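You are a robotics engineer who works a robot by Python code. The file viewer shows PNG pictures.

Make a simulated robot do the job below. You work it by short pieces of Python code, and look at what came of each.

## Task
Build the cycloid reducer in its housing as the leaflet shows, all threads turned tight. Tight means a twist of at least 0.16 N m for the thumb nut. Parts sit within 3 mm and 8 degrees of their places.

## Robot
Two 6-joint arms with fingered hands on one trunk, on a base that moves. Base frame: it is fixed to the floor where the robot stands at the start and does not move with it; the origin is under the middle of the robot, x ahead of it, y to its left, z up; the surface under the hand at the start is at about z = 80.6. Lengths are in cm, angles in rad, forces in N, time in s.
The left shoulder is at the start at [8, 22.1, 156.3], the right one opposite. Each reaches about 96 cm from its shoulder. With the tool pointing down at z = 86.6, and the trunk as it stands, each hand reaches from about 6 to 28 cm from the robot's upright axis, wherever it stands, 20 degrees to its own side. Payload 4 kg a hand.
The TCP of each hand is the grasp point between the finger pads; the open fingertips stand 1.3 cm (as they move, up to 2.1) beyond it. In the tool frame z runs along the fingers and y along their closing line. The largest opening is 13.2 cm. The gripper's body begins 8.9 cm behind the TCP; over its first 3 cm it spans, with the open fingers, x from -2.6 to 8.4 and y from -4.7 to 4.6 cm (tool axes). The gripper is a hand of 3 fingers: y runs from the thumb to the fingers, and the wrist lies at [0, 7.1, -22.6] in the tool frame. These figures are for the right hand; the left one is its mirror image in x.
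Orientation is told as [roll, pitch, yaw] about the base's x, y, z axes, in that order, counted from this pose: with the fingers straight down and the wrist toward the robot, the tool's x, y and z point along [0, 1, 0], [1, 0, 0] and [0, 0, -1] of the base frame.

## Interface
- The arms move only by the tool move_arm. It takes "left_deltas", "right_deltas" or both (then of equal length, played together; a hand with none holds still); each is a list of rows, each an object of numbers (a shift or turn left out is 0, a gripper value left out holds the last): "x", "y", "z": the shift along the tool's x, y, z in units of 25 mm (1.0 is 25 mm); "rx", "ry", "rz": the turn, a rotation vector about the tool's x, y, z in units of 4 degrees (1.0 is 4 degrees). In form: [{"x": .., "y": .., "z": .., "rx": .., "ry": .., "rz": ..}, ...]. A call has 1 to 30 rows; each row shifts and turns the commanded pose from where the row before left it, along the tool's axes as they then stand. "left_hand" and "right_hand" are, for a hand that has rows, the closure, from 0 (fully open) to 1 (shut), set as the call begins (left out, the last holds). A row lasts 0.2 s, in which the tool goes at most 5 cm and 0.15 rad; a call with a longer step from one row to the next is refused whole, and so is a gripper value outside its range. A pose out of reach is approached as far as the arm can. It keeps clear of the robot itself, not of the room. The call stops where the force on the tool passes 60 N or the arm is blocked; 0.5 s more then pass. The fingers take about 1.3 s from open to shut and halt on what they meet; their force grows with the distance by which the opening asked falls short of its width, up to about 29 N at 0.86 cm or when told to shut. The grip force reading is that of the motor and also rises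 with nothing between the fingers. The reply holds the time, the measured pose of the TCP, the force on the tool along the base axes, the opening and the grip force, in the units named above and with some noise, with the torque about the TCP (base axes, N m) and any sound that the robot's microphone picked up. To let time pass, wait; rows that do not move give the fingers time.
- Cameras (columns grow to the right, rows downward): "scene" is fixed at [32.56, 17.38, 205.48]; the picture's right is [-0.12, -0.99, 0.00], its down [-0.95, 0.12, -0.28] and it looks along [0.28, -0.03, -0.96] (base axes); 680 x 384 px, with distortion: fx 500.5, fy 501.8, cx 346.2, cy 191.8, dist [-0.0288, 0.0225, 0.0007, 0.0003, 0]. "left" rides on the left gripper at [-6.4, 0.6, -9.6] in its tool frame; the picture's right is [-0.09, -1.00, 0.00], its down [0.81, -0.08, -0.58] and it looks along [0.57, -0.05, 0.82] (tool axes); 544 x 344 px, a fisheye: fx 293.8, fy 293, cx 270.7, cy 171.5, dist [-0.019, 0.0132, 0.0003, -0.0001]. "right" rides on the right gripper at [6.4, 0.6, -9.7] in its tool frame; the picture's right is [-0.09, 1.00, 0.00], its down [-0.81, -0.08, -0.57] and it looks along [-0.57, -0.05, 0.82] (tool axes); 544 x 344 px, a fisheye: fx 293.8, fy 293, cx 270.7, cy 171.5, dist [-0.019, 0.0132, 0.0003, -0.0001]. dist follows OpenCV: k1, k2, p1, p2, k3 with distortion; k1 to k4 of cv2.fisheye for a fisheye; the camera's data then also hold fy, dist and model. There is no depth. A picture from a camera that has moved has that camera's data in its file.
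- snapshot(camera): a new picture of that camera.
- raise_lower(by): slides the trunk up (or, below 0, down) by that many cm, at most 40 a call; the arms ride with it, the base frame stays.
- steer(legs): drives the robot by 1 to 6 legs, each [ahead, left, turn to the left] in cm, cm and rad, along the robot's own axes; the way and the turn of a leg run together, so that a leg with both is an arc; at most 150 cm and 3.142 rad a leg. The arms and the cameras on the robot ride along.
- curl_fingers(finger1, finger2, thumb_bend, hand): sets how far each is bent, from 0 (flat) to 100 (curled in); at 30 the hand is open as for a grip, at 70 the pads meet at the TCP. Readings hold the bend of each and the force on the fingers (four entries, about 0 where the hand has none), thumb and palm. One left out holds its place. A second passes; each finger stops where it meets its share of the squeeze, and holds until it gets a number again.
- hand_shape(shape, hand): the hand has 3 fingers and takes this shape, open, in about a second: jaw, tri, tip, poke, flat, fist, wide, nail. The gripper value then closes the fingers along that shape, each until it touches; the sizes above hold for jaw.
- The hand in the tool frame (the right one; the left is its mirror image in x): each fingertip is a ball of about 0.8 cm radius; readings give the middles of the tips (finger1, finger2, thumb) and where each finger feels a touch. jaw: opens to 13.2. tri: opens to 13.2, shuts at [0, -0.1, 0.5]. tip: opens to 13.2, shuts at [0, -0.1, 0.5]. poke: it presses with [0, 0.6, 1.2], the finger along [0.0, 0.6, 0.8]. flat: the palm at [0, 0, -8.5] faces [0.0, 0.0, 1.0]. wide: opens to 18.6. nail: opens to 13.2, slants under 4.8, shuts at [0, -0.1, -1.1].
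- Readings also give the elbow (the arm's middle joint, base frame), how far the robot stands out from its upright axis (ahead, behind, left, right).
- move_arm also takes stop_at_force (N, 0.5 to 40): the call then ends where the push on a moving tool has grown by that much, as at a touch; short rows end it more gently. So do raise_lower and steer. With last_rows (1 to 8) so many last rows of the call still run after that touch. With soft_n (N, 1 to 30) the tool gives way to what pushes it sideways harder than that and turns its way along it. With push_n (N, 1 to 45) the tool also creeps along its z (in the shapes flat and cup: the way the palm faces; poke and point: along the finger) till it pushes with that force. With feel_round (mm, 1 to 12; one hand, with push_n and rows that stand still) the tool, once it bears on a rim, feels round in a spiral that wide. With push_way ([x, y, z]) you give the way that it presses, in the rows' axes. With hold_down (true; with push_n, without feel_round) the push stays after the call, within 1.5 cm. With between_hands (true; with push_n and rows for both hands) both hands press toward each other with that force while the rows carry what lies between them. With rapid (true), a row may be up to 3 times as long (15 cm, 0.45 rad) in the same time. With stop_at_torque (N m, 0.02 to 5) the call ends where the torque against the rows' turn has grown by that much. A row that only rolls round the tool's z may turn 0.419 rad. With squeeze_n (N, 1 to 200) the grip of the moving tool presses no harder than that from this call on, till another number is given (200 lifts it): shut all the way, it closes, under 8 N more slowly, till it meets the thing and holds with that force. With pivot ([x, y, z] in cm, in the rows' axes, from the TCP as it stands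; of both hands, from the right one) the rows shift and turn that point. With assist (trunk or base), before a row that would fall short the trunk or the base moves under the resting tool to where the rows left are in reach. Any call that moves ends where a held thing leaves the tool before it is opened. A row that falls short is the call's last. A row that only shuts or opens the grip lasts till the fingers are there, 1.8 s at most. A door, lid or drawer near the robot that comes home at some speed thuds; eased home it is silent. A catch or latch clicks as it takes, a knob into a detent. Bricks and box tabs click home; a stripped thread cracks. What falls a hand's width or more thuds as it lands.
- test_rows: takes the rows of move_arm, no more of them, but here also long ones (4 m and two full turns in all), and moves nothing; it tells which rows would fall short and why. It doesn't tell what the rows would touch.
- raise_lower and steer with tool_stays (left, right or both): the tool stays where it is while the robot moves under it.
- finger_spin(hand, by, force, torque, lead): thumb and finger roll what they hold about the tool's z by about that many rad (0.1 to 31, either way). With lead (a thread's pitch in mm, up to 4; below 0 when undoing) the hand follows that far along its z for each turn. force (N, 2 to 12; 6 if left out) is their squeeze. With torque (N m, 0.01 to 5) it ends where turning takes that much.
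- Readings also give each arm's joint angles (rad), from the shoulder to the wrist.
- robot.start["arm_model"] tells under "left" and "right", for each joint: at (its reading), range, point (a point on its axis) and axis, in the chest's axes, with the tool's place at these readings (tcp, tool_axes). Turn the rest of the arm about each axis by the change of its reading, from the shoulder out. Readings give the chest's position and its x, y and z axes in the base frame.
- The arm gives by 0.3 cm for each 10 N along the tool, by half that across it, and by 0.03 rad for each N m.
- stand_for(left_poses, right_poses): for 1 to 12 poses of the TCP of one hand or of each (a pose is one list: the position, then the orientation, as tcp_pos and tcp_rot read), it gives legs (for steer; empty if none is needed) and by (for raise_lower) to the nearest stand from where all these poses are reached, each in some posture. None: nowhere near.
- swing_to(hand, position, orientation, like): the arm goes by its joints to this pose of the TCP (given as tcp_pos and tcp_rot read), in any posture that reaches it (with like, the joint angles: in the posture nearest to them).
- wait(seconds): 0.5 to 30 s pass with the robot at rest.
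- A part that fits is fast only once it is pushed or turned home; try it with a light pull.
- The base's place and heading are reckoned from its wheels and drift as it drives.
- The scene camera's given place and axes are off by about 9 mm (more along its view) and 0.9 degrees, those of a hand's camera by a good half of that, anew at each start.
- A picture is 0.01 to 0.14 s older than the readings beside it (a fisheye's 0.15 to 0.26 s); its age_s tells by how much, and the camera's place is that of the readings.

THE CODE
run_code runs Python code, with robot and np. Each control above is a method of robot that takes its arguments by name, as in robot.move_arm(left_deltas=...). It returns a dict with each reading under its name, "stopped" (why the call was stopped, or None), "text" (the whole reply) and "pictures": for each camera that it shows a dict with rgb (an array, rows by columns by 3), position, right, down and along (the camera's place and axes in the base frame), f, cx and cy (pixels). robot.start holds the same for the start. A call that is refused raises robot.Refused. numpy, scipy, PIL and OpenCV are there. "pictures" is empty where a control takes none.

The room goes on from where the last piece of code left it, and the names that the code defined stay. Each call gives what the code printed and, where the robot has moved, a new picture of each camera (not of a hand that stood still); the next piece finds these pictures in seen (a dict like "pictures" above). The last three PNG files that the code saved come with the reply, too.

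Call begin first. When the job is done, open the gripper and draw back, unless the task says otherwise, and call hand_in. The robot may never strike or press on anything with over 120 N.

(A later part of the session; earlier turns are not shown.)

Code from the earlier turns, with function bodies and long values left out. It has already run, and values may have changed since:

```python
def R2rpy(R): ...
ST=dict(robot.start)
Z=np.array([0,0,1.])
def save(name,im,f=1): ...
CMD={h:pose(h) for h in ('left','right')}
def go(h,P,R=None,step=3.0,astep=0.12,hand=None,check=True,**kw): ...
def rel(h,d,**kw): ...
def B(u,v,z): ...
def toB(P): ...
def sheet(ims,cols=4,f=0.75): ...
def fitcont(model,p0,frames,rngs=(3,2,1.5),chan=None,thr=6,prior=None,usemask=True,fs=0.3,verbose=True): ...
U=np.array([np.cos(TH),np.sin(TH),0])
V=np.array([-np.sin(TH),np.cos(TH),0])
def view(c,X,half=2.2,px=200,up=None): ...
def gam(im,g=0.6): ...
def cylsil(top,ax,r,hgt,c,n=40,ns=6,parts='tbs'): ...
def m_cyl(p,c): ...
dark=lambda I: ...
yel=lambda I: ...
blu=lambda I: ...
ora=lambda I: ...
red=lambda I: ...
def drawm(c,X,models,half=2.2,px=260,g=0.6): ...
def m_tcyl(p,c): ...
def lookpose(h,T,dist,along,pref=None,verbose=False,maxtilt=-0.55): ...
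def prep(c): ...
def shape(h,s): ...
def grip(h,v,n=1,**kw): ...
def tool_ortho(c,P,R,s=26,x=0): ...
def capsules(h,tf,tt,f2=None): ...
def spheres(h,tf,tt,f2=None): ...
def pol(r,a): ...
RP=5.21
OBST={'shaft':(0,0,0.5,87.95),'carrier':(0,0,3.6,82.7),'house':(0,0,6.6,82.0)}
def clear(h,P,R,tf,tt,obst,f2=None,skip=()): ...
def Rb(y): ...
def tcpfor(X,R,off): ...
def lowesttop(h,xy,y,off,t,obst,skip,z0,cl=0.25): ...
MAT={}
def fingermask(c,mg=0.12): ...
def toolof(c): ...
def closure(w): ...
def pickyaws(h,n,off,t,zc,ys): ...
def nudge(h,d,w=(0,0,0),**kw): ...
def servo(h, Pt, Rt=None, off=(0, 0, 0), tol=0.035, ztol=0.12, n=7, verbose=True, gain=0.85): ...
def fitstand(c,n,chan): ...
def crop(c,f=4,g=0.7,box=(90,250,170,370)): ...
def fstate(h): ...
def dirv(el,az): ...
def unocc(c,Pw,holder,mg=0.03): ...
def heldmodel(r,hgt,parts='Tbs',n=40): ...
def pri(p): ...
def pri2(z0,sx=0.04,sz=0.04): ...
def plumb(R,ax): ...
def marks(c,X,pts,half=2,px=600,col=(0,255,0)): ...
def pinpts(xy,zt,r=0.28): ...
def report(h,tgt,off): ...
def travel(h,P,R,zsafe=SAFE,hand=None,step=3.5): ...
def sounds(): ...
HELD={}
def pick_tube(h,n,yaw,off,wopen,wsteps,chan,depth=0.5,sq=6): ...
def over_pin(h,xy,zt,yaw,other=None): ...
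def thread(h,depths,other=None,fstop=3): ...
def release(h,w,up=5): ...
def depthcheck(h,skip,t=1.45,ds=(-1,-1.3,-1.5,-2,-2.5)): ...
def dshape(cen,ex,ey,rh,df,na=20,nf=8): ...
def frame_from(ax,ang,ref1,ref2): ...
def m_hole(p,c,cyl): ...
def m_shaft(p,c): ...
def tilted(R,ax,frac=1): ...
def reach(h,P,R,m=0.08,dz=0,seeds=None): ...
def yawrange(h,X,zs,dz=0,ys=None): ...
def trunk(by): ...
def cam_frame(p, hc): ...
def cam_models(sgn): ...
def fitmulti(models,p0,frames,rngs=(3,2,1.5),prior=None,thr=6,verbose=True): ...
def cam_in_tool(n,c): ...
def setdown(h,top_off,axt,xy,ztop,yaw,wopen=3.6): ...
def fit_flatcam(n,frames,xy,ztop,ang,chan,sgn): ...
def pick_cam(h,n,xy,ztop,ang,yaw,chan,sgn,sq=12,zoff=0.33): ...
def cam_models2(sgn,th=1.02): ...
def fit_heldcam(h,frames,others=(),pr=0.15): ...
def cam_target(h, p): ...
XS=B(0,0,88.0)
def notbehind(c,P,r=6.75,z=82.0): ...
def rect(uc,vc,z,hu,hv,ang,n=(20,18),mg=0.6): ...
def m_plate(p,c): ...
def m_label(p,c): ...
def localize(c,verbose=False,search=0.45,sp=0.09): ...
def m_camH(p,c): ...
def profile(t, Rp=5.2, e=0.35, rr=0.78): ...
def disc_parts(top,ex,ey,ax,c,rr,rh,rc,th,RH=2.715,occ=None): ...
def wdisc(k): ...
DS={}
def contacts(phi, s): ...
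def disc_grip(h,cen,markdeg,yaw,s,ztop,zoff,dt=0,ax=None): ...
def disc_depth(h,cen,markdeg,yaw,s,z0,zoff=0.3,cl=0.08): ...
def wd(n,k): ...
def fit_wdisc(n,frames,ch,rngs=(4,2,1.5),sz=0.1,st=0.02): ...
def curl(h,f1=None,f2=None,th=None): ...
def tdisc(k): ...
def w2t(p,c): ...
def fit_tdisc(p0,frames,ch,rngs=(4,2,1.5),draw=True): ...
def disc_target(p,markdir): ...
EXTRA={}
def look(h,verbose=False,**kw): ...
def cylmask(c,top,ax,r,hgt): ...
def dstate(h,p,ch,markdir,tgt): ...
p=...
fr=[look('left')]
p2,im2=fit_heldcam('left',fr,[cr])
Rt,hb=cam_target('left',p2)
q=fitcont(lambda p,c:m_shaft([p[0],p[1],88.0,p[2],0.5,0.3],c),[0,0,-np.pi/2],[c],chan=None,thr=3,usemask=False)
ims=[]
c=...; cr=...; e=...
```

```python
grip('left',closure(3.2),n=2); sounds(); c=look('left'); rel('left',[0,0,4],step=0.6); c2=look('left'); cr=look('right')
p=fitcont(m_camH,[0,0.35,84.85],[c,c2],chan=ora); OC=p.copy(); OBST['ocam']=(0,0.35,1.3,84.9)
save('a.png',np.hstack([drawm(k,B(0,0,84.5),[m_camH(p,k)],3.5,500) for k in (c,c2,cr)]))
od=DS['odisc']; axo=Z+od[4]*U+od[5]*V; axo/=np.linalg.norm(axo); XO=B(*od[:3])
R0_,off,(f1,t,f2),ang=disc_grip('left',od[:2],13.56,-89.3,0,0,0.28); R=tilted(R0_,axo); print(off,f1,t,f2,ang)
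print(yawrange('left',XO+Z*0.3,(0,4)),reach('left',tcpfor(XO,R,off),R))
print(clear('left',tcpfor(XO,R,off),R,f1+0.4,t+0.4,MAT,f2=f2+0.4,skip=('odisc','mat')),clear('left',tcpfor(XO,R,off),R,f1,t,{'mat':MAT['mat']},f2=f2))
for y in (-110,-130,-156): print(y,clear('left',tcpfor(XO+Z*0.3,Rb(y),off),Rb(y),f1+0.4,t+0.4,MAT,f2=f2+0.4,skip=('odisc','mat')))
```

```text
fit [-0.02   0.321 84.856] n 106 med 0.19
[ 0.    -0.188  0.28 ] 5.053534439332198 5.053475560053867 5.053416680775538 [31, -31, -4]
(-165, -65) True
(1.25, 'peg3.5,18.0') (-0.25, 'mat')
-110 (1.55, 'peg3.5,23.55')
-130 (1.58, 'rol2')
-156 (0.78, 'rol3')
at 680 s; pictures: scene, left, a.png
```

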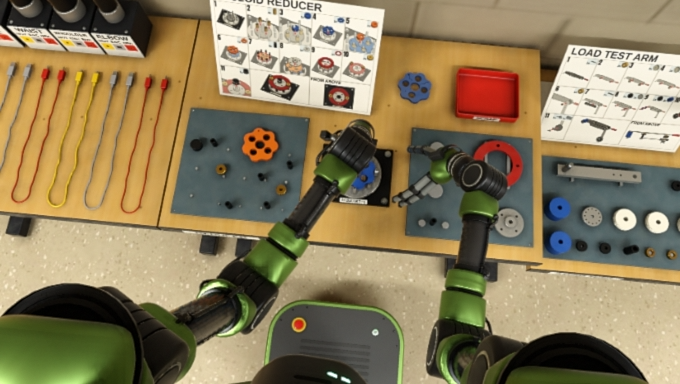

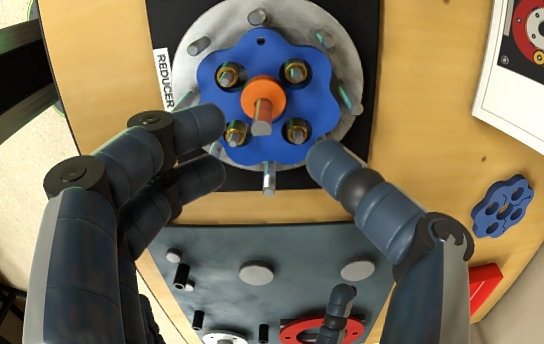

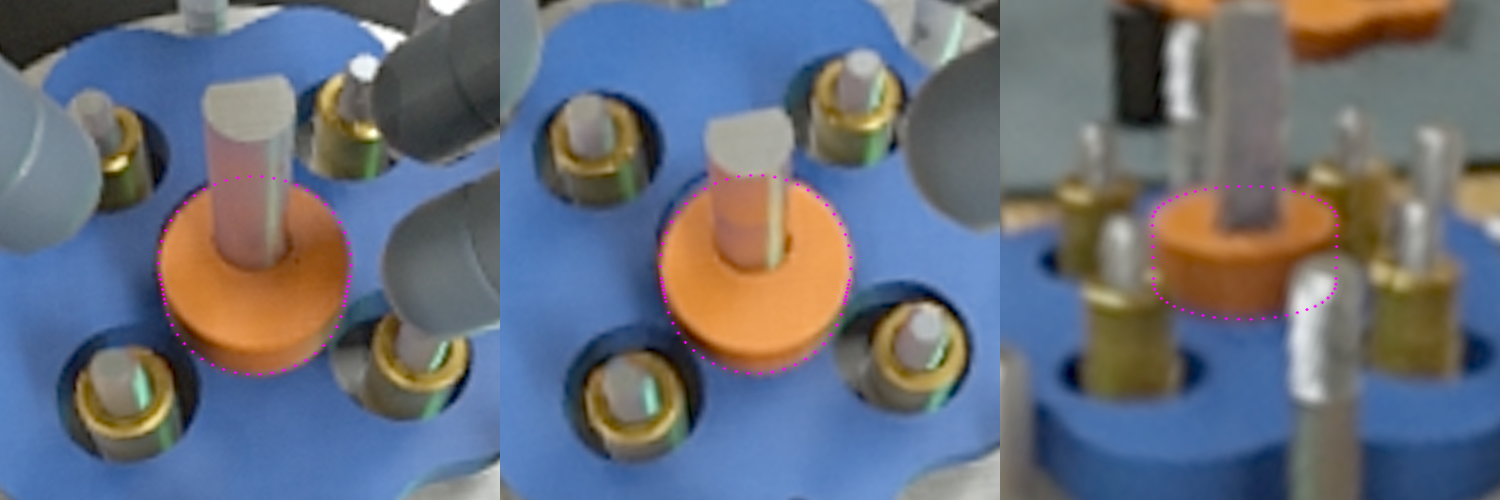

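```python
axh=Z+od[4]*U+0.5*od[5]*V; axh/=np.linalg.norm(axh); R=tilted(R0_,axh)
off=np.array([0,-0.15,0.2])
P=tcpfor(XO,R,off); print([toB(P+R@np.array(k)) for k in ((1.2,5.1,0.5),(-1.2,5.1,0.5),(0,-5.1,0.43))])
travel('left',P+Z*2.5,R,zsafe=91,hand=closure(9.4))
c,e=servo('left',XO+Z*1.5,R,off,tol=0.07,ztol=0.15,n=4,verbose=False); p,ims=fit_wdisc('odisc',[c],ora)
r=rel('left',e+[0,0,-1.5],step=0.1,stop_at_force=2.5); c,e=report('left',XO,off)
for w in (8.5,7.4): grip('left',closure(w),n=2,squeeze_n=10); fstate('left')
print(ST.get('left_touch'))
c=look('left'); p,ims=fit_wdisc('odisc',[c],ora,st=0.05); pd0=w2t(p,c); print(pd0)
rel('left',[0,0,1.0],step=0.2); c=look('left'); fstate('left'); pd,im2=fit_tdisc(pd0,[c],ora)
save('a.png',np.hstack(ims+im2))
```

```text
[array([ 6.717, 20.949, 81.486]), array([ 4.32 , 20.917, 81.598]), array([ 5.407, 31.121, 82.035])]
fit [ 5.458 26.159 82.082  0.236  0.047 -0.081] sd [0.003 0.003 0.005 0.001 0.001 0.002] n 195 med 0.17
  mark dir 13.507232516501924
  err uvz [ 0.137  0.034 -0.018] F [0.53, 0.32, 1.52] ff [0.1, 1.8, 0.0, 0.1, 0.0, 0.0] w 9.34
  w 8.45 gf 0.0 ff [0.0, 1.9, 0.1, 0.0, 0.0, 0.0] tips [[-1.2, 5.08, 0.51], [1.18, 5.13, 0.53], [-0.01, -5.17, 0.47]] F [0.09, -0.58, 2.09]
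  w 7.85 gf 10.1 ff [5.0, 7.5, 0.0, 0.0, 10.6, 0.1] tips [[-1.19, 4.85, 0.57], [1.1, 4.9, 0.48], [0.02, -4.72, 0.42]] F [-0.22, -0.4, 1.31]
[[-0.86, 4.34, 0.45], [0.97, 4.68, 0.72], [0.01, -4.19, 0.38]]
fit [ 5.464 26.16  82.064  0.234  0.044 -0.077] sd [0.003 0.003 0.005 0.001 0.001 0.002] n 179 med 0.2
  mark dir 13.422697702736457
[ 0.095 -0.142  0.182 -0.008  0.04  -0.229]
  w 7.86 gf 9.9 ff [4.9, 5.4, 0.1, 0.0, 10.4, 0.1] tips [[-1.23, 4.67, 0.48], [1.1, 4.9, 0.48], [0.02, -4.72, 0.42]] F [-0.01, -0.04, -0.82]
fit [ 0.096 -0.155  0.195 -0.013  0.04  -0.23 ] sd [0.003 0.003 0.005 0.001 0.002 0.001] n 172 med 0.19
at 697 s; pictures: scene, left, a.png
```

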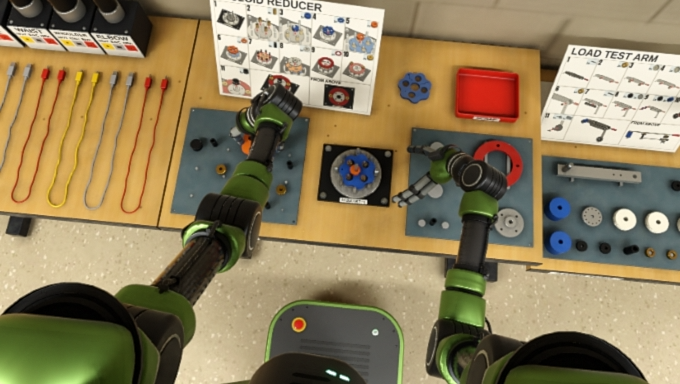

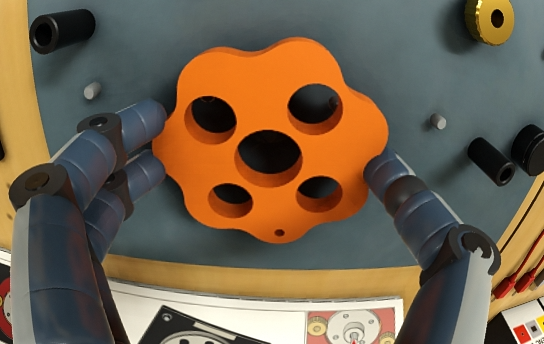

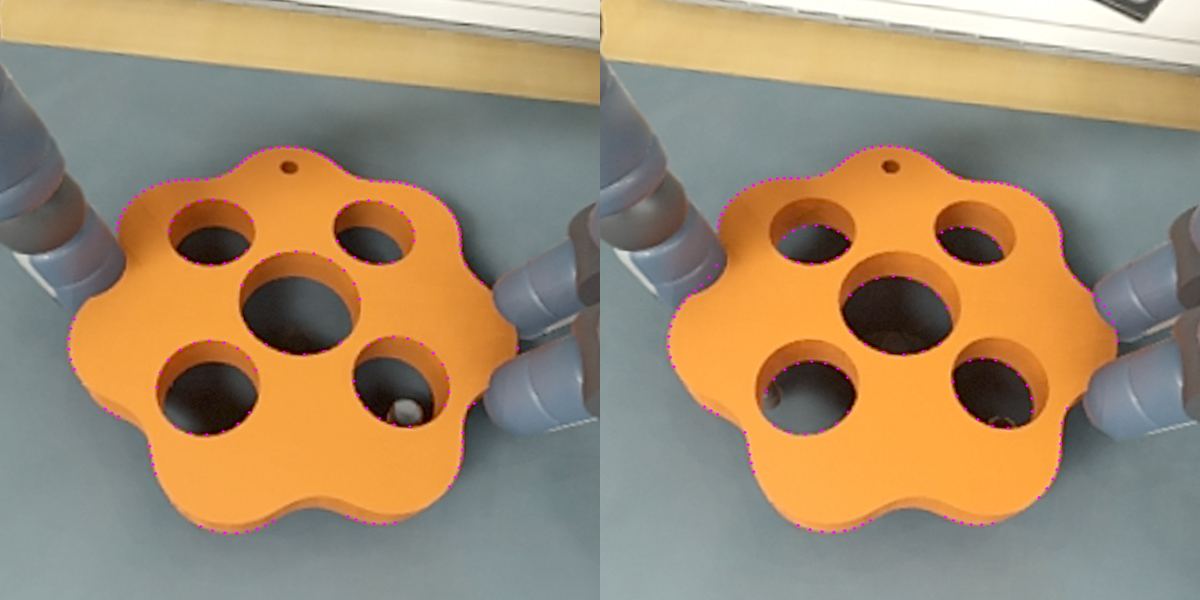

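```python
def disc_target2(p,markdeg,axw):
    ex,ey,ax=frame_from(np.array([p[3],p[4],-1.0]),p[5],np.array([1.,0,0]),np.array([0,1.,0]))
    a,b,cc=frame_from(axw,np.radians(markdeg),U,V)
    return np.array([a,b,cc]).T@np.array([ex,ey,ax])
axs=Z+0.05*U; axs/=np.linalg.norm(axs)
Rt=disc_target2(pd,-53,axs); Xs=B(5.5,26.3,82.22); top=pd[:3]
print(clear('left',tcpfor(Xs,Rt,top),Rt,5.3,5.3,MAT,skip=('odisc',)))
rel('left',[0,0,0.4])
go('left',tcpfor(Xs+Z*1.2,Rt,top),Rt,astep=0.06)
tp,ex,ey,ax=cam_frame(pd,c); EXTRA['left']=cylmask(c,tp,ax,4.95,1.0)
c,e=servo('left',Xs+Z*0.5,Rt,top,tol=0.1,ztol=0.2,n=3)
r=rel('left',[0,0,e[2]-0.6],step=0.08,stop_at_force=2.5); c,e=report('left',Xs,top)
grip('left',closure(9.3),n=2); sounds(); EXTRA['left']=None; rel('left',[0,0,2.5],step=0.5); c=look('left')
DS['odisc'][:6]=[5.5,26.3,82.11,np.radians(-53),0.107,0]; p,ims=fit_wdisc('odisc',[c],ora,rngs=(6,4,2,1.5),st=0.1,sz=0.3); DS['odisc'][:6]=p
save('a.png',ims[0])
```

```text
(-0.06, 'mat')
  servo 0 err uvz [-0.026 -0.095 -0.674] w [ 0.     0.01  -0.003] n (2, 0)
  servo 1 err uvz [ 0.056 -0.065  0.011] w [-0.001 -0.001 -0.002] n (1, 0)
  err uvz [0.008 0.081 0.017] F [-0.04, -0.12, 0.7] ff [5.1, 5.5, 0.1, 0.1, 10.5, 0.0] w 7.85
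fit [ 5.528 26.307 82.171 -0.916  0.113 -0.001] sd [0.003 0.003 0.006 0.001 0.002 0.001] n 199 med 0.17
  mark dir -52.50891154276655
at 710 s; pictures: scene, left, a.png
```

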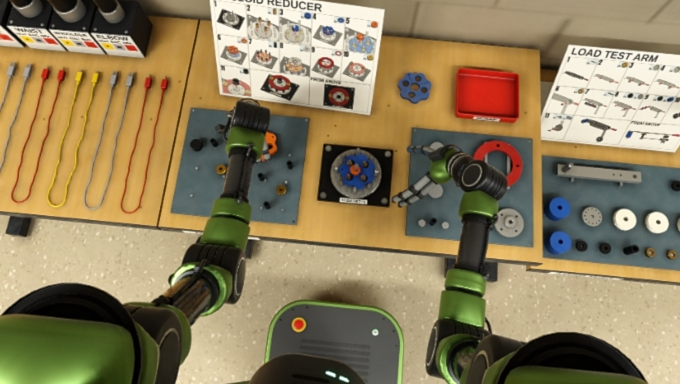

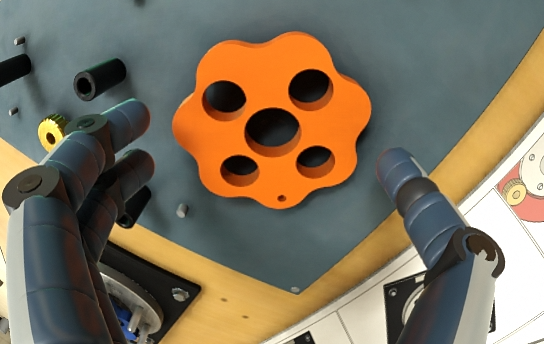

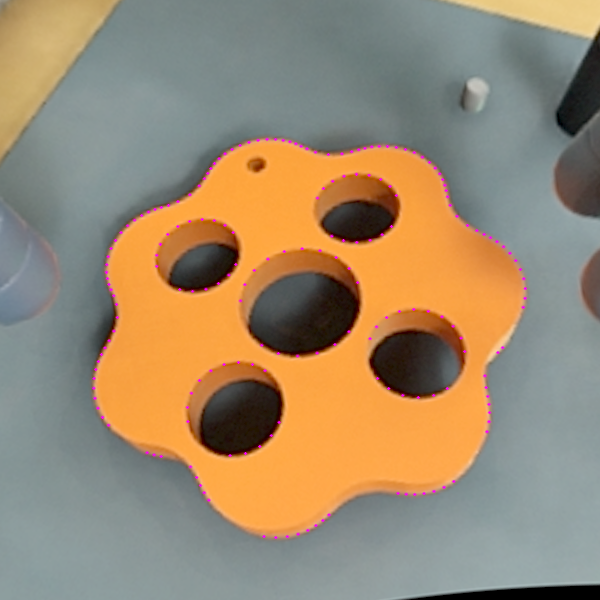

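```python
od=DS['odisc']; axo=Z+od[4]*U+od[5]*V; axo/=np.linalg.norm(axo); XO=B(*od[:3])
R=tilted(Rb(np.degrees(od[3])-25.7-6.6),axo); off=np.array([0.64,0.45,0.15])
print(reach('left',tcpfor(XO,R,off),R),clear('left',tcpfor(XO,R,off),R,9.2,6.0,MAT,f2=5.9,skip=('odisc',)))
rel('left',[0,0,2])
go('left',tcpfor(XO+Z*4,R,off),R)
curl('left',12,39,39); curl('left',12,39,39); curl('left',12,39,39)
print(clear('left',tcpfor(XO,R,off),R,ST['left_fingertips'][0][1],6.0,MAT,f2=5.9,skip=('odisc',)))
go('left',tcpfor(XO+axo*1.8,R,off),R,step=1)
c,e=servo('left',XO+axo*1.8,R,off,tol=0.07,ztol=0.2,n=4,verbose=False); p,ims=fit_wdisc('odisc',[c],ora); XO=B(*p[:3]); e=XO-c['TP']-c['TR']@off
r=rel('left',e,step=0.2,stop_at_force=3)
for i in range(4):
    c=look('left'); p,ims=fit_wdisc('odisc',[c],ora); pt=w2t(p,c); e=c['TR']@(pt[:3]-off); print(pt)
    if np.abs(e).max()<0.07 or i==3: break
    nudge('left',e*0.8)
curl('left',None,42,43); curl('left',None,52,52); print(ST.get('left_touch'))
c=look('left'); p,ims=fit_wdisc('odisc',[c],ora,rngs=(8,4,2,1.5),sz=0.3,st=0.1); pd0=w2t(p,c); print(pd0)
rel('left',[0,0,1.0],step=0.2); c=look('left'); fstate('left'); pd,im2=fit_tdisc(pd0,[c],ora)
save('a.png',np.hstack(ims+im2))
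```

```text
True (0.1, 'mat')
  bend [31.0, 39.0, 39.0]  w 11.82 gf 0.0 ff [0.0, 0.1, 0.0, 0.0, 0.1, 0.0] tips [[-1.2, 7.18, 0.24], [1.18, 5.81, 0.47], [0.02, -6.01, 0.46]] F [-0.13, 0.03, -0.06]
  bend [27.0, 39.0, 39.0]  w 12.37 gf 0.0 ff [0.1, 0.0, 0.1, 0.1, 0.1, 0.0] tips [[-1.18, 7.77, 0.16], [1.18, 5.81, 0.47], [0.02, -6.01, 0.46]] F [0.02, -0.03, -0.21]
  bend [19.0, 39.0, 39.0]  w 13.13 gf 0.0 ff [0.1, 0.0, 0.0, 0.0, 0.0, 0.0] tips [[-1.3, 8.59, -0.18], [1.18, 5.81, 0.47], [0.02, -6.01, 0.46]] F [0.25, -0.05, -0.03]
(0.03, 'peg3.5,18.0')
fit [ 5.54  26.273 82.168 -0.916  0.113  0.002] sd [0.003 0.003 0.005 0.001 0.001 0.002] n 198 med 0.15
  mark dir -52.45593591354654
fit [ 5.537 26.24  82.177 -0.917  0.111  0.002] sd [0.002 0.003 0.005 0.001 0.001 0.001] n 194 med 0.2
  mark dir -52.52408883380711
[ 0.683  0.457  0.151  0.002 -0.006  1.007]
  bend [13.0, 42.0, 43.0]  w 13.15 gf 0.0 ff [0.1, 0.1, 0.1, 0.1, 0.0, 0.0] tips [[-1.18, 9.21, -0.46], [1.23, 5.44, 0.52], [-0.02, -5.36, 0.39]] F [0.01, -0.06, -0.04]
  bend [13.0, 41.0, 48.0]  w 12.2 gf 6.7 ff [0.1, 6.5, 0.0, 0.0, 6.4, 0.0] tips [[-1.18, 9.21, -0.46], [1.23, 5.49, 0.32], [0.07, -4.39, 0.36]] F [-0.17, 0.1, -0.16]
[None, [1.11, 4.93, 0.41], [0.09, -3.82, 0.35]]
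fit [ 5.517 25.777 82.235 -0.915  0.124 -0.008] sd [0.003 0.003 0.005 0.001 0.001 0.001] n 185 med 0.17
  mark dir -52.444503277293734
[0.684 0.922 0.117 0.013 0.006 1.007]
  w 12.19 gf 6.2 ff [0.0, 6.2, 0.0, 0.0, 6.0, 0.0] tips [[-1.18, 9.21, -0.46], [1.21, 5.5, 0.52], [0.07, -4.39, 0.36]] F [0.19, -0.26, -0.79]
fit [ 0.857  0.847  0.231  0.024 -0.004  1.058] sd [0.003 0.003 0.005 0.001 0.001 0.001] n 172 med 0.14
at 728 s; pictures: scene, left, a.png
```

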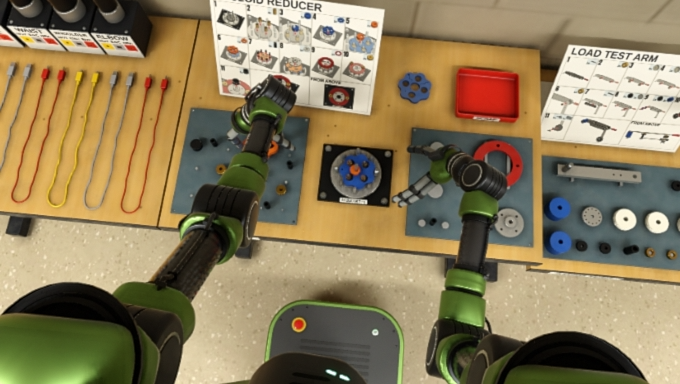

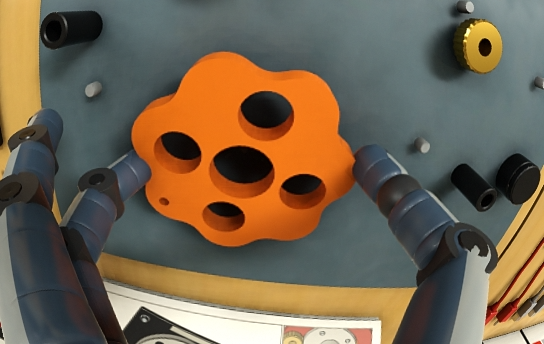

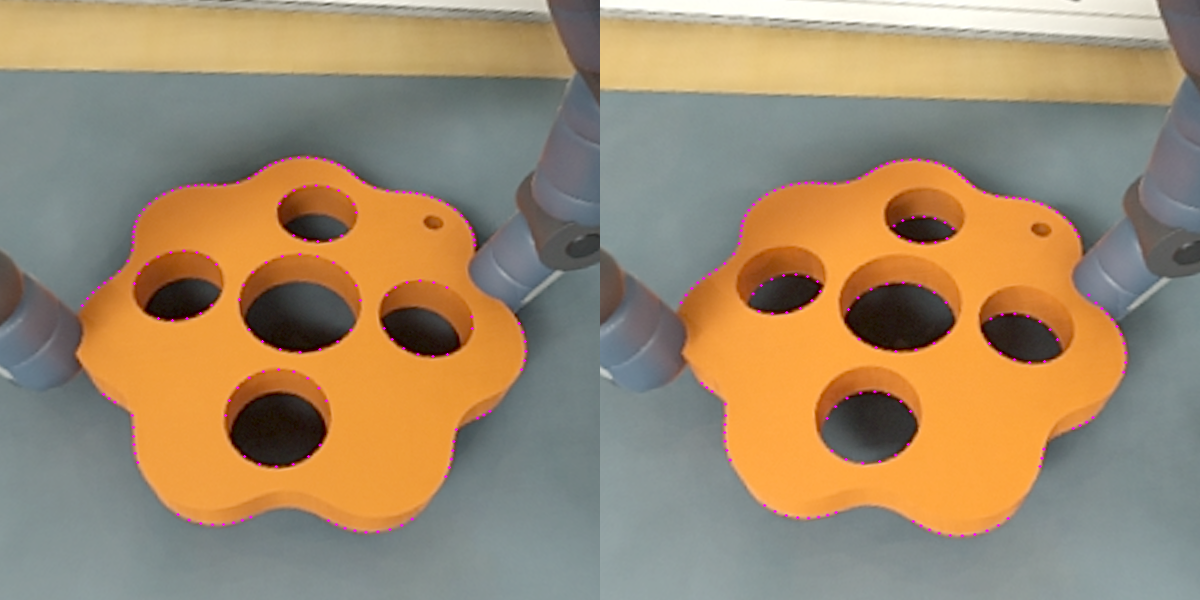

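```python
for k in range(3):
    robot.wait(seconds=2); c=look('left'); fstate('left'); pd,im2=fit_tdisc(pd,[c],ora); print(ST.get('left_touch'))
```

```text
w 12.19 gf 6.4 ff [0.0, 6.2, 0.0, 0.0, 6.1, 0.0] tips [[-1.18, 9.21, -0.46], [1.21, 5.5, 0.52], [0.07, -4.39, 0.36]] F [-0.38, -0.01, -0.56]
fit [ 0.857  0.847  0.23   0.025 -0.004  1.058] sd [0.003 0.003 0.005 0.001 0.001 0.001] n 172 med 0.15
[None, [1.04, 4.88, 0.44], [0.12, -3.82, 0.47]]
  w 12.19 gf 6.5 ff [0.1, 6.2, 0.0, 0.0, 6.1, 0.0] tips [[-1.18, 9.21, -0.46], [1.21, 5.5, 0.52], [0.07, -4.39, 0.36]] F [0.27, -0.42, -0.77]
fit [ 0.858  0.846  0.23   0.025 -0.004  1.058] sd [0.003 0.003 0.005 0.001 0.001 0.001] n 172 med 0.15
[None, [1.1, 4.85, 0.42], [0.25, -3.8, 0.35]]
  w 12.19 gf 6.2 ff [0.0, 6.1, 0.1, 0.0, 6.0, 0.0] tips [[-1.18, 9.21, -0.46], [1.21, 5.5, 0.52], [0.07, -4.39, 0.36]] F [-0.04, -0.27, -0.37]
fit [ 0.858  0.847  0.23   0.025 -0.004  1.058] sd [0.003 0.003 0.005 0.001 0.001 0.001] n 172 med 0.14
[None, [1.09, 4.99, 0.49], [0.23, -3.83, 0.37]]
at 736 s; pictures: scene
```

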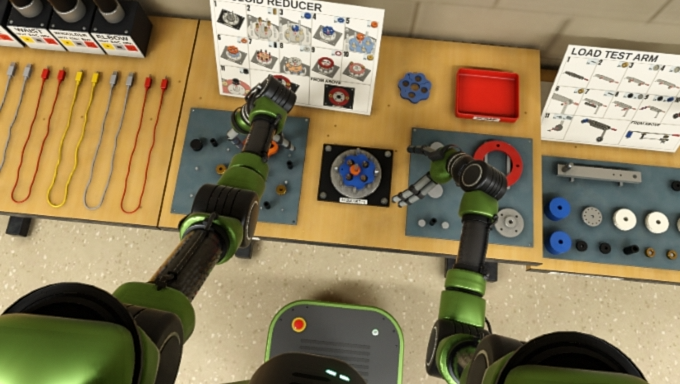

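```python
MAT.pop('odisc',None)
pa2=lookpose('right',B(0,0,86),32,dirv(22,78),verbose=True,maxtilt=-0.3); go('right',*pa2)
tp,ex,ey,ax=cam_frame(pd,c); EXTRA['left']=cylmask(c,tp,ax,4.95,1.0)
Rt,db=disc_target(pd,-V); print(np.degrees(R2rpy(Rt)),db)
go('left',tcpfor(B(5.5,25.5,85),Rt,db),Rt,step=0.5,astep=0.05); c=look('left'); pd,_=fit_tdisc(pd,[c],ora,draw=False)
go('left',tcpfor(B(4,22,89.7),Rt,db),Rt,step=0.8); 
go('left',tcpfor(B(0,0.2,89.7),Rt,db),Rt,step=1.0)
c,pd,im=dstate('left',pd,ora,-V,None)
Rt,db=disc_target(pd,-V); t=ST['left_fingertips']; XB=B(-0.01,0.335,83.84)
ob={k:v for k,v in OBST.items() if k!='bdisc'}
print([(d,clear('left',tcpfor(XB+Z*d,Rt,db),Rt,t[0][1],-t[2][1],ob,f2=t[1][1])) for d in (3,2,1,0.3,0)])
print([(d,clear('left',tcpfor(XB+Z*d,Rt,db),Rt,t[0][1],-t[2][1]+0.6,ob,f2=t[1][1]+0.4)) for d in (3,2,1,0.3,0)])
print(toB(tcpfor(XB,Rt,db)+np.array(t)@Rt.T))
save('a.png',im)
```

```text
300 [ -3.991 -17.591  92.849] [-0.558 -0.433  2.601] [ 0.215  0.067  0.     1.589  0.392 -1.287 -2.761]
[   1.439    0.206 -131.423] [0.833 0.851 1.23 ]
fit [ 0.858  0.85   0.242  0.027 -0.004  1.059] sd [0.003 0.003 0.005 0.001 0.001 0.001] n 172 med 0.2
fit [ 0.875  0.843  0.259  0.038 -0.007  1.061] sd [0.003 0.003 0.005 0.001 0.001 0.001] n 165 med 0.19
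  disc bottom [ 0.051  0.214 89.765] mark -89.89 tilt 0.009 -0.005 F [0.21, -0.43, -0.06] ff [0.0, 6.2, 0.1, 0.0, 6.0, 0.1] (17, 48)
[(3, (1.2, 'p90')), (2, (0.65, 'p90')), (1, (0.57, 'p90')), (0.3, (0.53, 'p225')), (0, (0.46, 'p225'))]
[(3, (1.48, 'p90')), (2, (1.02, 'p90')), (1, (0.69, 'p225')), (0.3, (0.42, 'p225')), (0, (0.39, 'p225'))]
[[-5.911 -5.957 85.42 ]
 [-1.98  -3.897 84.559]
 [ 1.845  5.294 84.746]]
at 750 s; pictures: scene, right, left, a.png
```

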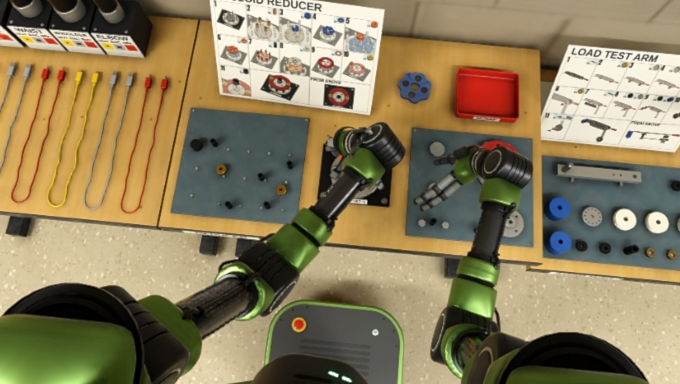

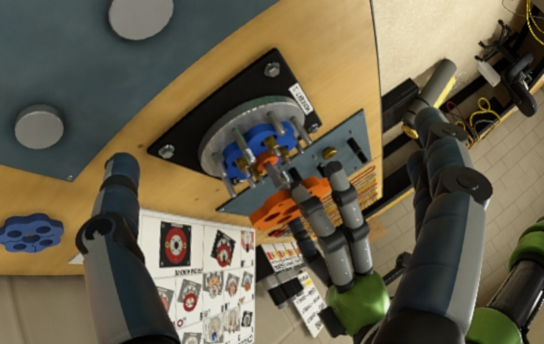

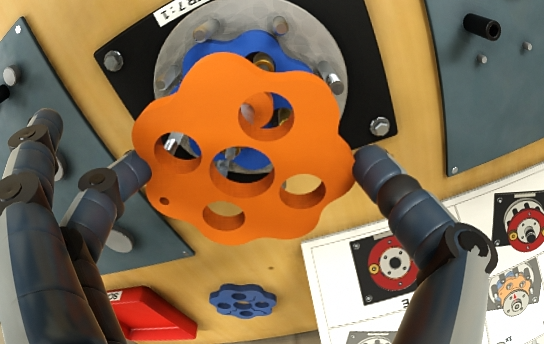

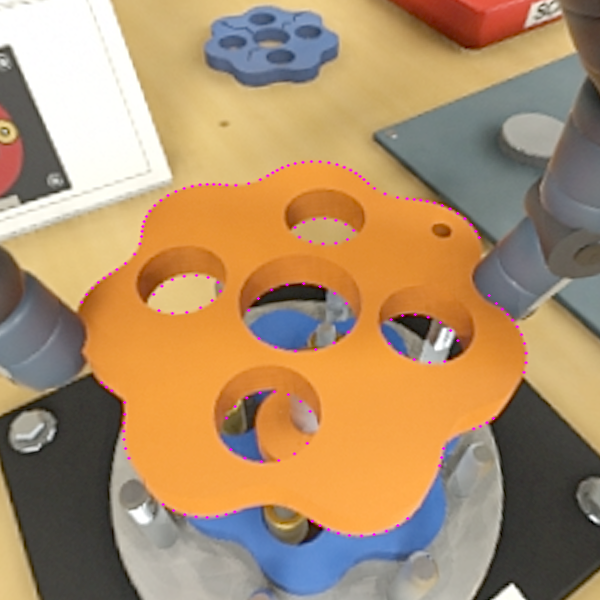

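```python
ims=[]
go('left',tcpfor(B(0,0.2,86.3),Rt,db),Rt,step=0.4,stop_at_force=3)
c,pd,im=dstate('left',pd,ora,-V,None); Rt,db=disc_target(pd,-V)
c,e=servo('left',B(0,0.22,85.4),Rt,db,tol=0.05,ztol=0.12,n=6)
c,pd,im=dstate('left',pd,ora,-V,None); ims.append(im); Rt,db=disc_target(pd,-V)
r=rel('left',B(0,0.23,84.88)-c['TP']-c['TR']@db,step=0.06,stop_at_force=2.5)
c,pd,im=dstate('left',pd,ora,-V,None); ims.append(im)
save('a.png',np.hstack(ims))
```

```text
fit [ 0.878  0.846  0.254  0.04  -0.006  1.061] sd [0.003 0.003 0.005 0.001 0.001 0.001] n 170 med 0.18
  disc bottom [ 0.03   0.278 86.364] mark -89.91 tilt 0.003 -0.01 F [0.25, -0.41, -0.77] ff [0.0, 6.2, 0.0, 0.0, 6.0, 0.0] (11, 48)
  servo 0 err uvz [-0.018 -0.064 -0.954] w [-0.01  -0.001 -0.002] n (11, 48)
  servo 1 err uvz [-0.068  0.011  0.029] w [-0.003 -0.003 -0.002] n (10, 49)
  servo 2 err uvz [-0.076  0.006  0.019] w [-0.003 -0.003 -0.002] n (9, 49)
  servo 3 err uvz [0.034 0.007 0.009] w [-0.003 -0.003 -0.002] n (10, 47)
fit [ 0.879  0.844  0.255  0.04  -0.007  1.06 ] sd [0.003 0.003 0.006 0.001 0.001 0.001] n 167 med 0.18
  disc bottom [-0.03   0.218 85.385] mark -89.9 tilt 0.004 -0.002 F [0.04, 0.28, -0.78] ff [0.0, 6.2, 0.0, 0.1, 6.0, 0.0] (10, 47)
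fit [ 0.879  0.844  0.254  0.04  -0.007  1.062] sd [0.003 0.003 0.006 0.001 0.001 0.001] n 157 med 0.21
  disc bottom [-0.097  0.244 84.875] mark -89.97 tilt 0.004 -0.001 F [-0.36, 0.0, -0.25] ff [0.0, 6.2, 0.0, 0.0, 5.9, 0.0] (9, 46)
at 759 s; pictures: scene, left, a.png
```

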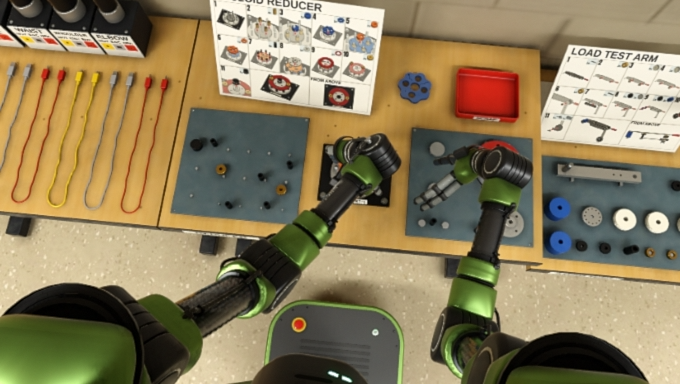

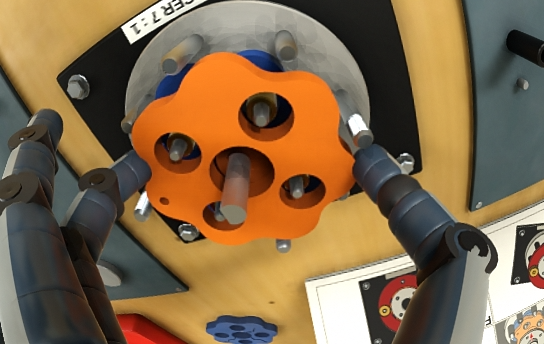

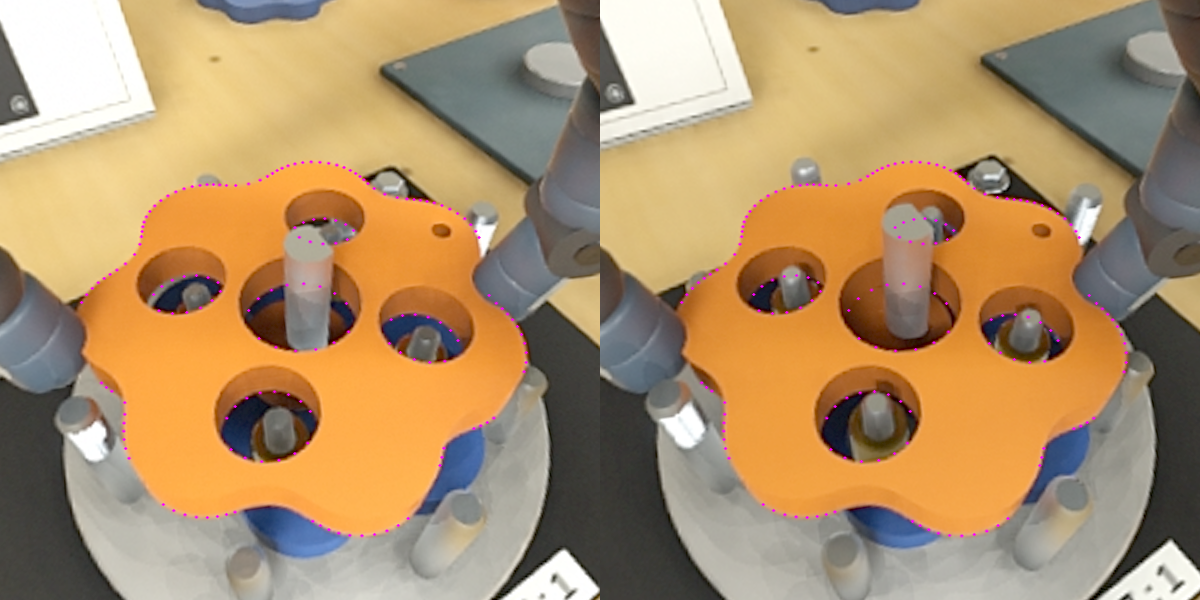

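```python
c,e=servo('left',B(-0.015,0.33,84.88),None,db,tol=0.03,ztol=0.06,n=7,gain=0.7)
r=rel('left',np.r_[e[:2]*0.5,e[2]-0.45],step=0.06,stop_at_force=2.5)
c,pd,im=dstate('left',pd,ora,-V,None); save('a.png',im)
```

```text
servo 0 err uvz [0.085 0.086 0.006] w [0. 0. 0.] n (9, 46)
  servo 1 err uvz [0.088 0.085 0.008] w [0. 0. 0.] n (9, 46)
  servo 2 err uvz [-0.074  0.039  0.001] w [0. 0. 0.] n (9, 50)
  servo 3 err uvz [ 0.035  0.044 -0.008] w [0. 0. 0.] n (8, 47)
  servo 4 err uvz [-0.02   0.001  0.068] w [0. 0. 0.] n (9, 48)
  servo 5 err uvz [-0.004 -0.012 -0.023] w [0. 0. 0.] n (10, 48)
fit [ 0.879  0.849  0.259  0.045 -0.007  1.062] sd [0.003 0.003 0.005 0.001 0.001 0.001] n 145 med 0.15
  disc bottom [ 0.086  0.355 84.419] mark -89.99 tilt 0.008 -0.004 F [-0.17, -0.14, -0.84] ff [0.1, 6.4, 0.0, 0.1, 6.0, 0.1] (8, 54)
at 767 s; pictures: scene, left, a.png
```

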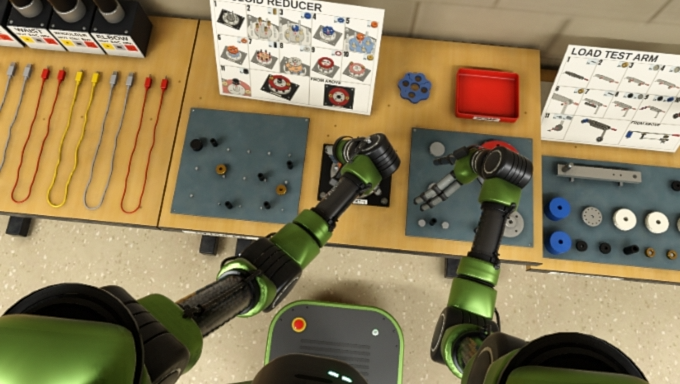

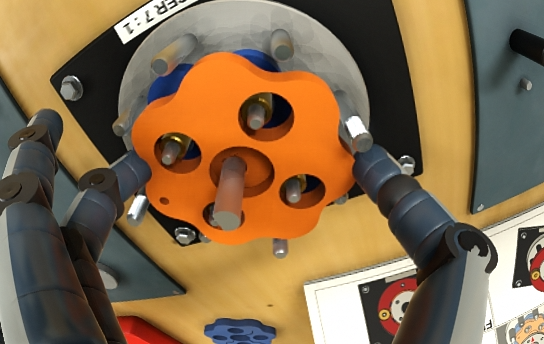

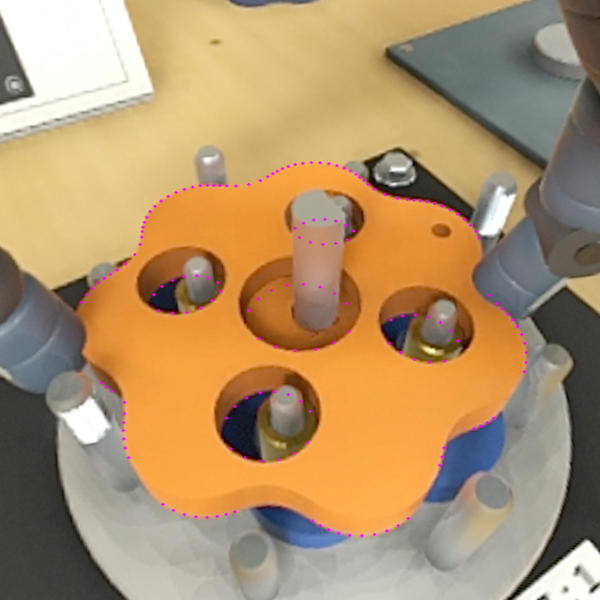

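```python
r=rel('left',-0.07*U+[0,0,-0.45],step=0.06,stop_at_force=2.5)
c,e=report('left',B(0,0.35,83.95),db)
if np.hypot(*e[:2])>0.05: c,e=servo('left',B(0,0.35,83.95),None,db,tol=0.04,ztol=0.1,n=4,gain=0.7)
curl('left',None,38,41); sounds()
rel('left',[0,0,7],step=0.5,stop_at_force=5); EXTRA['left']=None
c=look('left',True); cr=look('right')
DS['odisc'][:6]=[0,0.35,84.84,-np.pi/2,0,0]; p,im2=fit_wdisc('odisc',[c],ora,sz=0.3,st=0.1)
save('a.png',np.hstack(im2+[gam(view(cr,B(0,0,84),6.5,600)[0])]))
```

```text
err uvz [ 0.014 -0.048  0.01 ] F [-0.08, -0.46, -0.58] ff [0.1, 6.5, 0.1, 0.0, 5.9, 0.0] w 12.19
  bend [13.0, 38.0, 41.0]  w 13.54 gf 0.1 ff [0.0, 0.0, 0.1, 0.1, 0.0, 0.0] tips [[-1.18, 9.21, -0.46], [1.23, 6.08, 0.6], [0.03, -5.66, 0.43]] F [0.09, -0.12, -0.04]
  loc n (29, 94) d [-0.01  -0.017 -0.025] w(mrad) [-0.7 -0.3  0.8] sd [0.014 0.017 0.012] med 0.32
fit [ 0.03   0.397 84.859 -1.58   0.005 -0.002] sd [0.004 0.004 0.01  0.001 0.003 0.003] n 180 med 0.15
  mark dir -90.50980978105608
at 775 s; pictures: scene, left, a.png
```

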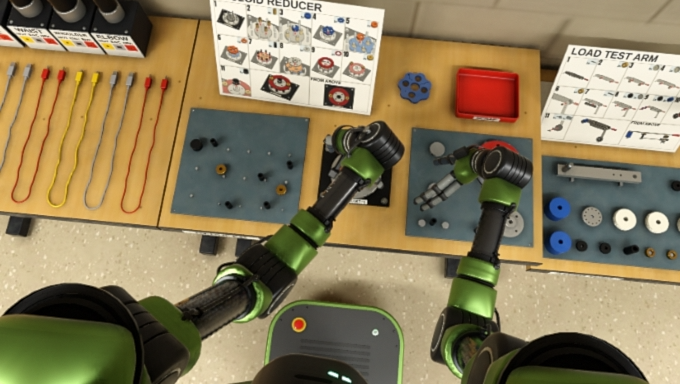

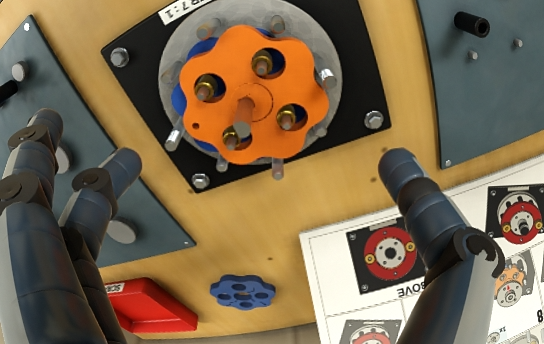

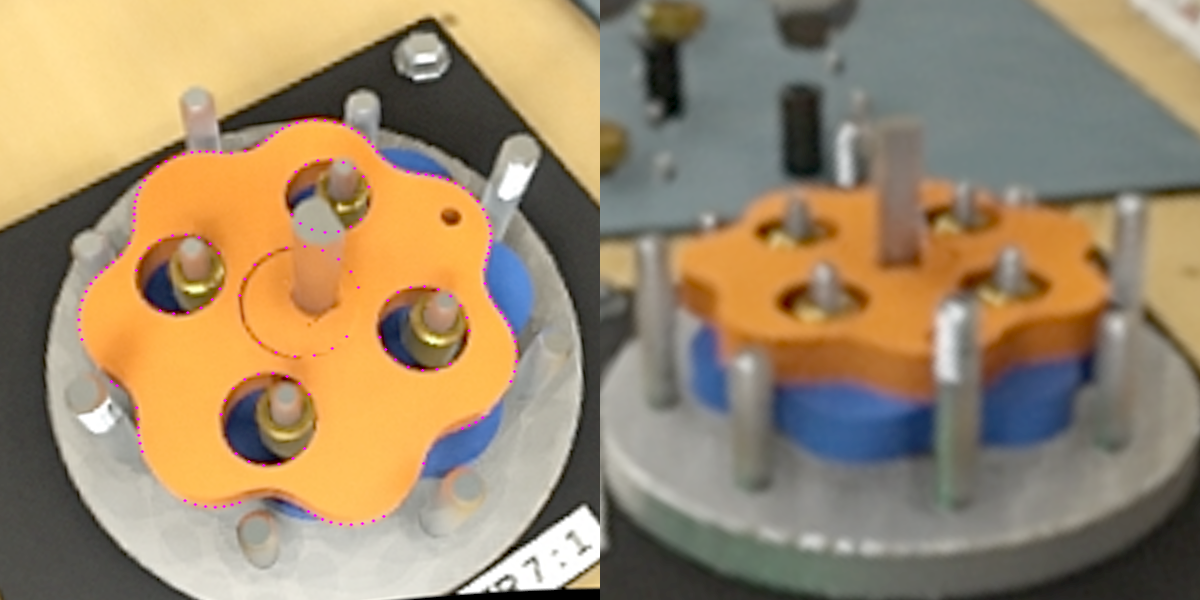

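```python
rel('left',[0,0,2]); go('left',B(-4,16,92),Rb(-150)); shape('left','jaw')
OBST['odisc']=(0,0.35,4.77,84.86)
for h,ys in (('left',range(-200,-75,10)),('right',range(80,205,10))):
  for a in range(0,360,45):
    o=[]
    ob=dict(OBST); ob.update({f'r{k}':(*pol(RP,k),0.75,85.0) for k in range(0,360,45) if k!=a})
    for y in ys:
        R=Rb(y); P=tcpfor(B(*pol(RP,a),86),R,[0,0.28,-0.05])
        if reach(h,P,R) and reach(h,P+6*Z,R): o.append(f"{y}:{lowesttop(h,pol(RP,a),y,[0,0.28,-0.05],1.65,ob,(f'p{a}',),85.0,0.15)}")
    print(h,a,' '.join(o))
for n in ('rol1','rol2','rol3','rol4','rol5'): print(n,[(y,c[0]) for y,c in pickyaws('left',n,0.28,2.1,83.05,range(-200,-75,10))])
for n in ('rol6','rol7','rol8'): print(n,[(y,c[0]) for y,c in pickyaws('right',n,0.28,2.1,83.05,range(80,205,10))])
```

```text
left 0 -190:86.6 -180:86.6 -170:86.6 -160:86.6 -150:86.6 -140:86.6 -130:86.6 -120:86.6 -110:86.6
left 45 -190:87.0 -180:87.3 -170:87.3 -160:87.0 -150:86.7 -140:86.6 -130:86.6 -120:86.7 -110:87.0 -100:87.3 -90:87.3 -80:87.0
left 90 -190:86.6 -180:86.6 -170:86.6 -160:86.6 -150:86.6 -140:86.6 -130:86.6 -120:86.6 -110:86.6 -100:86.6 -90:86.6
left 135 -190:86.5 -180:86.5 -170:86.5 -160:86.6 -150:86.6 -140:86.6 -130:86.6 -120:86.6 -110:86.7 -100:87.0
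left 180 -200:86.5 -190:86.5 -180:86.5 -170:86.5 -160:86.5 -150:86.5 -140:86.5 -130:86.5 -120:86.5 -110:86.6 -100:86.6
left 225 -200:86.5 -190:86.5 -180:86.5 -170:86.5 -160:86.7 -150:87.1 -140:87.3 -130:87.3 -120:87.1 -110:86.7 -100:86.5
left 270 -200:86.6 -190:86.6 -180:86.6 -170:86.6 -160:86.4 -150:86.5 -140:86.5 -130:86.5 -120:86.5 -110:86.5 -100:86.5
left 315 -190:87.3 -180:87.3 -170:87.0 -160:86.7 -150:86.6 -140:86.6 -130:86.6 -120:86.5
right 0 100:86.6 110:86.6 120:86.6 130:86.6 140:86.6 150:86.6 160:86.6 170:86.6 180:86.6 190:86.6
right 45 100:86.5 110:86.6 120:86.6 130:86.6 140:86.6 150:86.6 160:86.7 170:87.0 180:87.3 190:87.3
right 90 90:86.5 100:86.5 110:86.5 120:86.5 130:86.5 140:86.5 150:86.6 160:86.6 170:86.6 180:86.6 190:86.6 200:86.6
right 135 100:86.5 110:86.7 120:87.1 130:87.3 140:87.3 150:87.1 160:86.7 170:86.5 180:86.5 190:86.5 200:86.6
right 180 100:86.6 110:86.6 120:86.5 130:86.5 140:86.5 150:86.5 160:86.5 170:86.5 180:86.5 190:86.5
right 225 100:87.0 110:86.7 120:86.6 130:86.6 140:86.6 150:86.6 160:86.5 170:86.5 180:86.5 190:86.5
right 270 90:86.6 100:86.6 110:86.6 120:86.6 130:86.6 140:86.6 150:86.6 160:86.6 170:86.6 180:86.6
right 315 80:87.0 90:87.3 100:87.3 110:87.0 120:86.7 130:86.6 140:86.6 150:86.7 160:87.0 170:87.3 180:87.3
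rol1 [(-150, 1.53), (-140, 1.47), (-130, 1.53), (-120, 1.18), (-110, 0.84), (-100, 0.57), (-90, 0.39), (-80, 0.31)]
rol2 [(-170, 0.78), (-160, 0.84), (-150, 1.04), (-140, 1.33), (-130, 1.6), (-120, 1.9), (-110, 2.23), (-100, 2.55), (-90, 2.32), (-80, 2.01)]
rol3 [(-160, 0.95), (-150, 0.92), (-140, 0.94), (-130, 1.0), (-120, 1.09), (-110, 1.08), (-100, 0.99), (-90, 0.93), (-80, 0.92)]
rol4 [(-170, 1.28), (-160, 1.48), (-150, 1.64), (-140, 1.49), (-130, 1.44), (-120, 1.49), (-110, 1.31), (-100, 1.11), (-90, 0.95)]
rol5 [(-150, 1.24), (-140, 0.98), (-130, 0.79), (-120, 0.7), (-110, 0.71), (-100, 0.74), (-90, 0.75), (-80, 0.86)]
rol6 [(90, 0.53), (100, 0.5), (110, 0.47), (120, 0.47), (130, 0.47), (140, 0.47), (150, 0.48), (160, 0.6), (170, 0.84)]
rol7 [(80, 1.05), (90, 1.4), (100, 1.69), (110, 1.29), (120, 0.91), (130, 0.56), (140, 0.28), (150, 0.07)]
rol8 [(80, 2.24), (90, 2.0), (100, 1.84), (110, 1.78), (120, 1.81), (130, 1.95), (140, 2.17), (150, 2.46)]
at 779 s; pictures: scene, left
```

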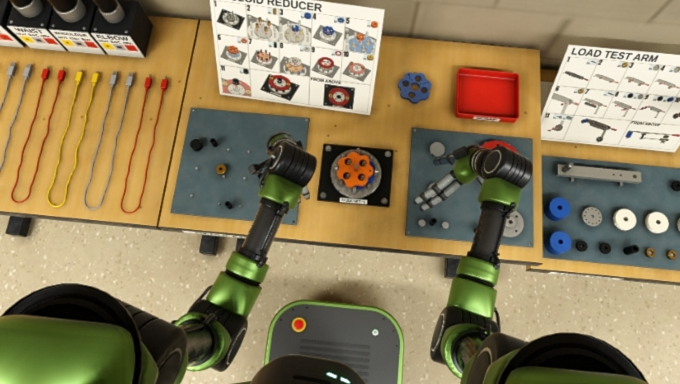

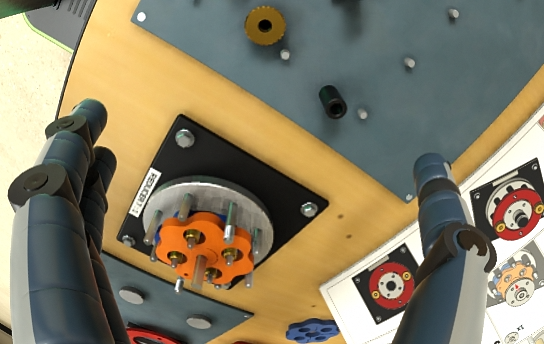

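```python
def pick_roller(h,n,yaw):
    return pick_tube(h,n,yaw,0.28,2.6,(1.6,1.05,0.55),dark,depth=0.5,sq=6)
ims=pick_roller('left','rol2',-135)
ims+=over_pin('left',pol(RP+0.03,90),86.2,-140,'right')
save('a.png',np.hstack(ims))
```

```text
clearance (1.44, 'peg3.5,18.0')
  part at [ 0.479 17.525] was [ 0.481 17.515] n (22, 44)
  part at [ 0.483 17.519] err [-0.023 -0.024 -0.077] n (10, 37)
  w 0.86 gf 5.6 ff [1.8, 2.2, 0.0, 0.0, 3.7, 0.0] tips [[-1.23, 1.1, 0.45], [1.17, 1.05, 0.6], [0.01, -1.11, 0.37]] F [-0.1, 0.39, -0.02]
  w 0.86 gf 6.0 ff [1.9, 2.3, 0.1, 0.0, 3.7, 0.0] tips [[-1.23, 1.1, 0.45], [1.17, 1.05, 0.6], [0.01, -1.11, 0.37]] F [0.15, -0.12, -0.15]
fit [0.211 0.329 0.239 0.048 0.068] n 88 med 0.15
  top before [0.006 0.31  0.047] bottom [0.074 0.133 3.114] tilt [2.729 3.912]
  over pin err [-0.001  0.027  0.084] n (13, 48)
at 804 s; pictures: scene, left, a.png
```

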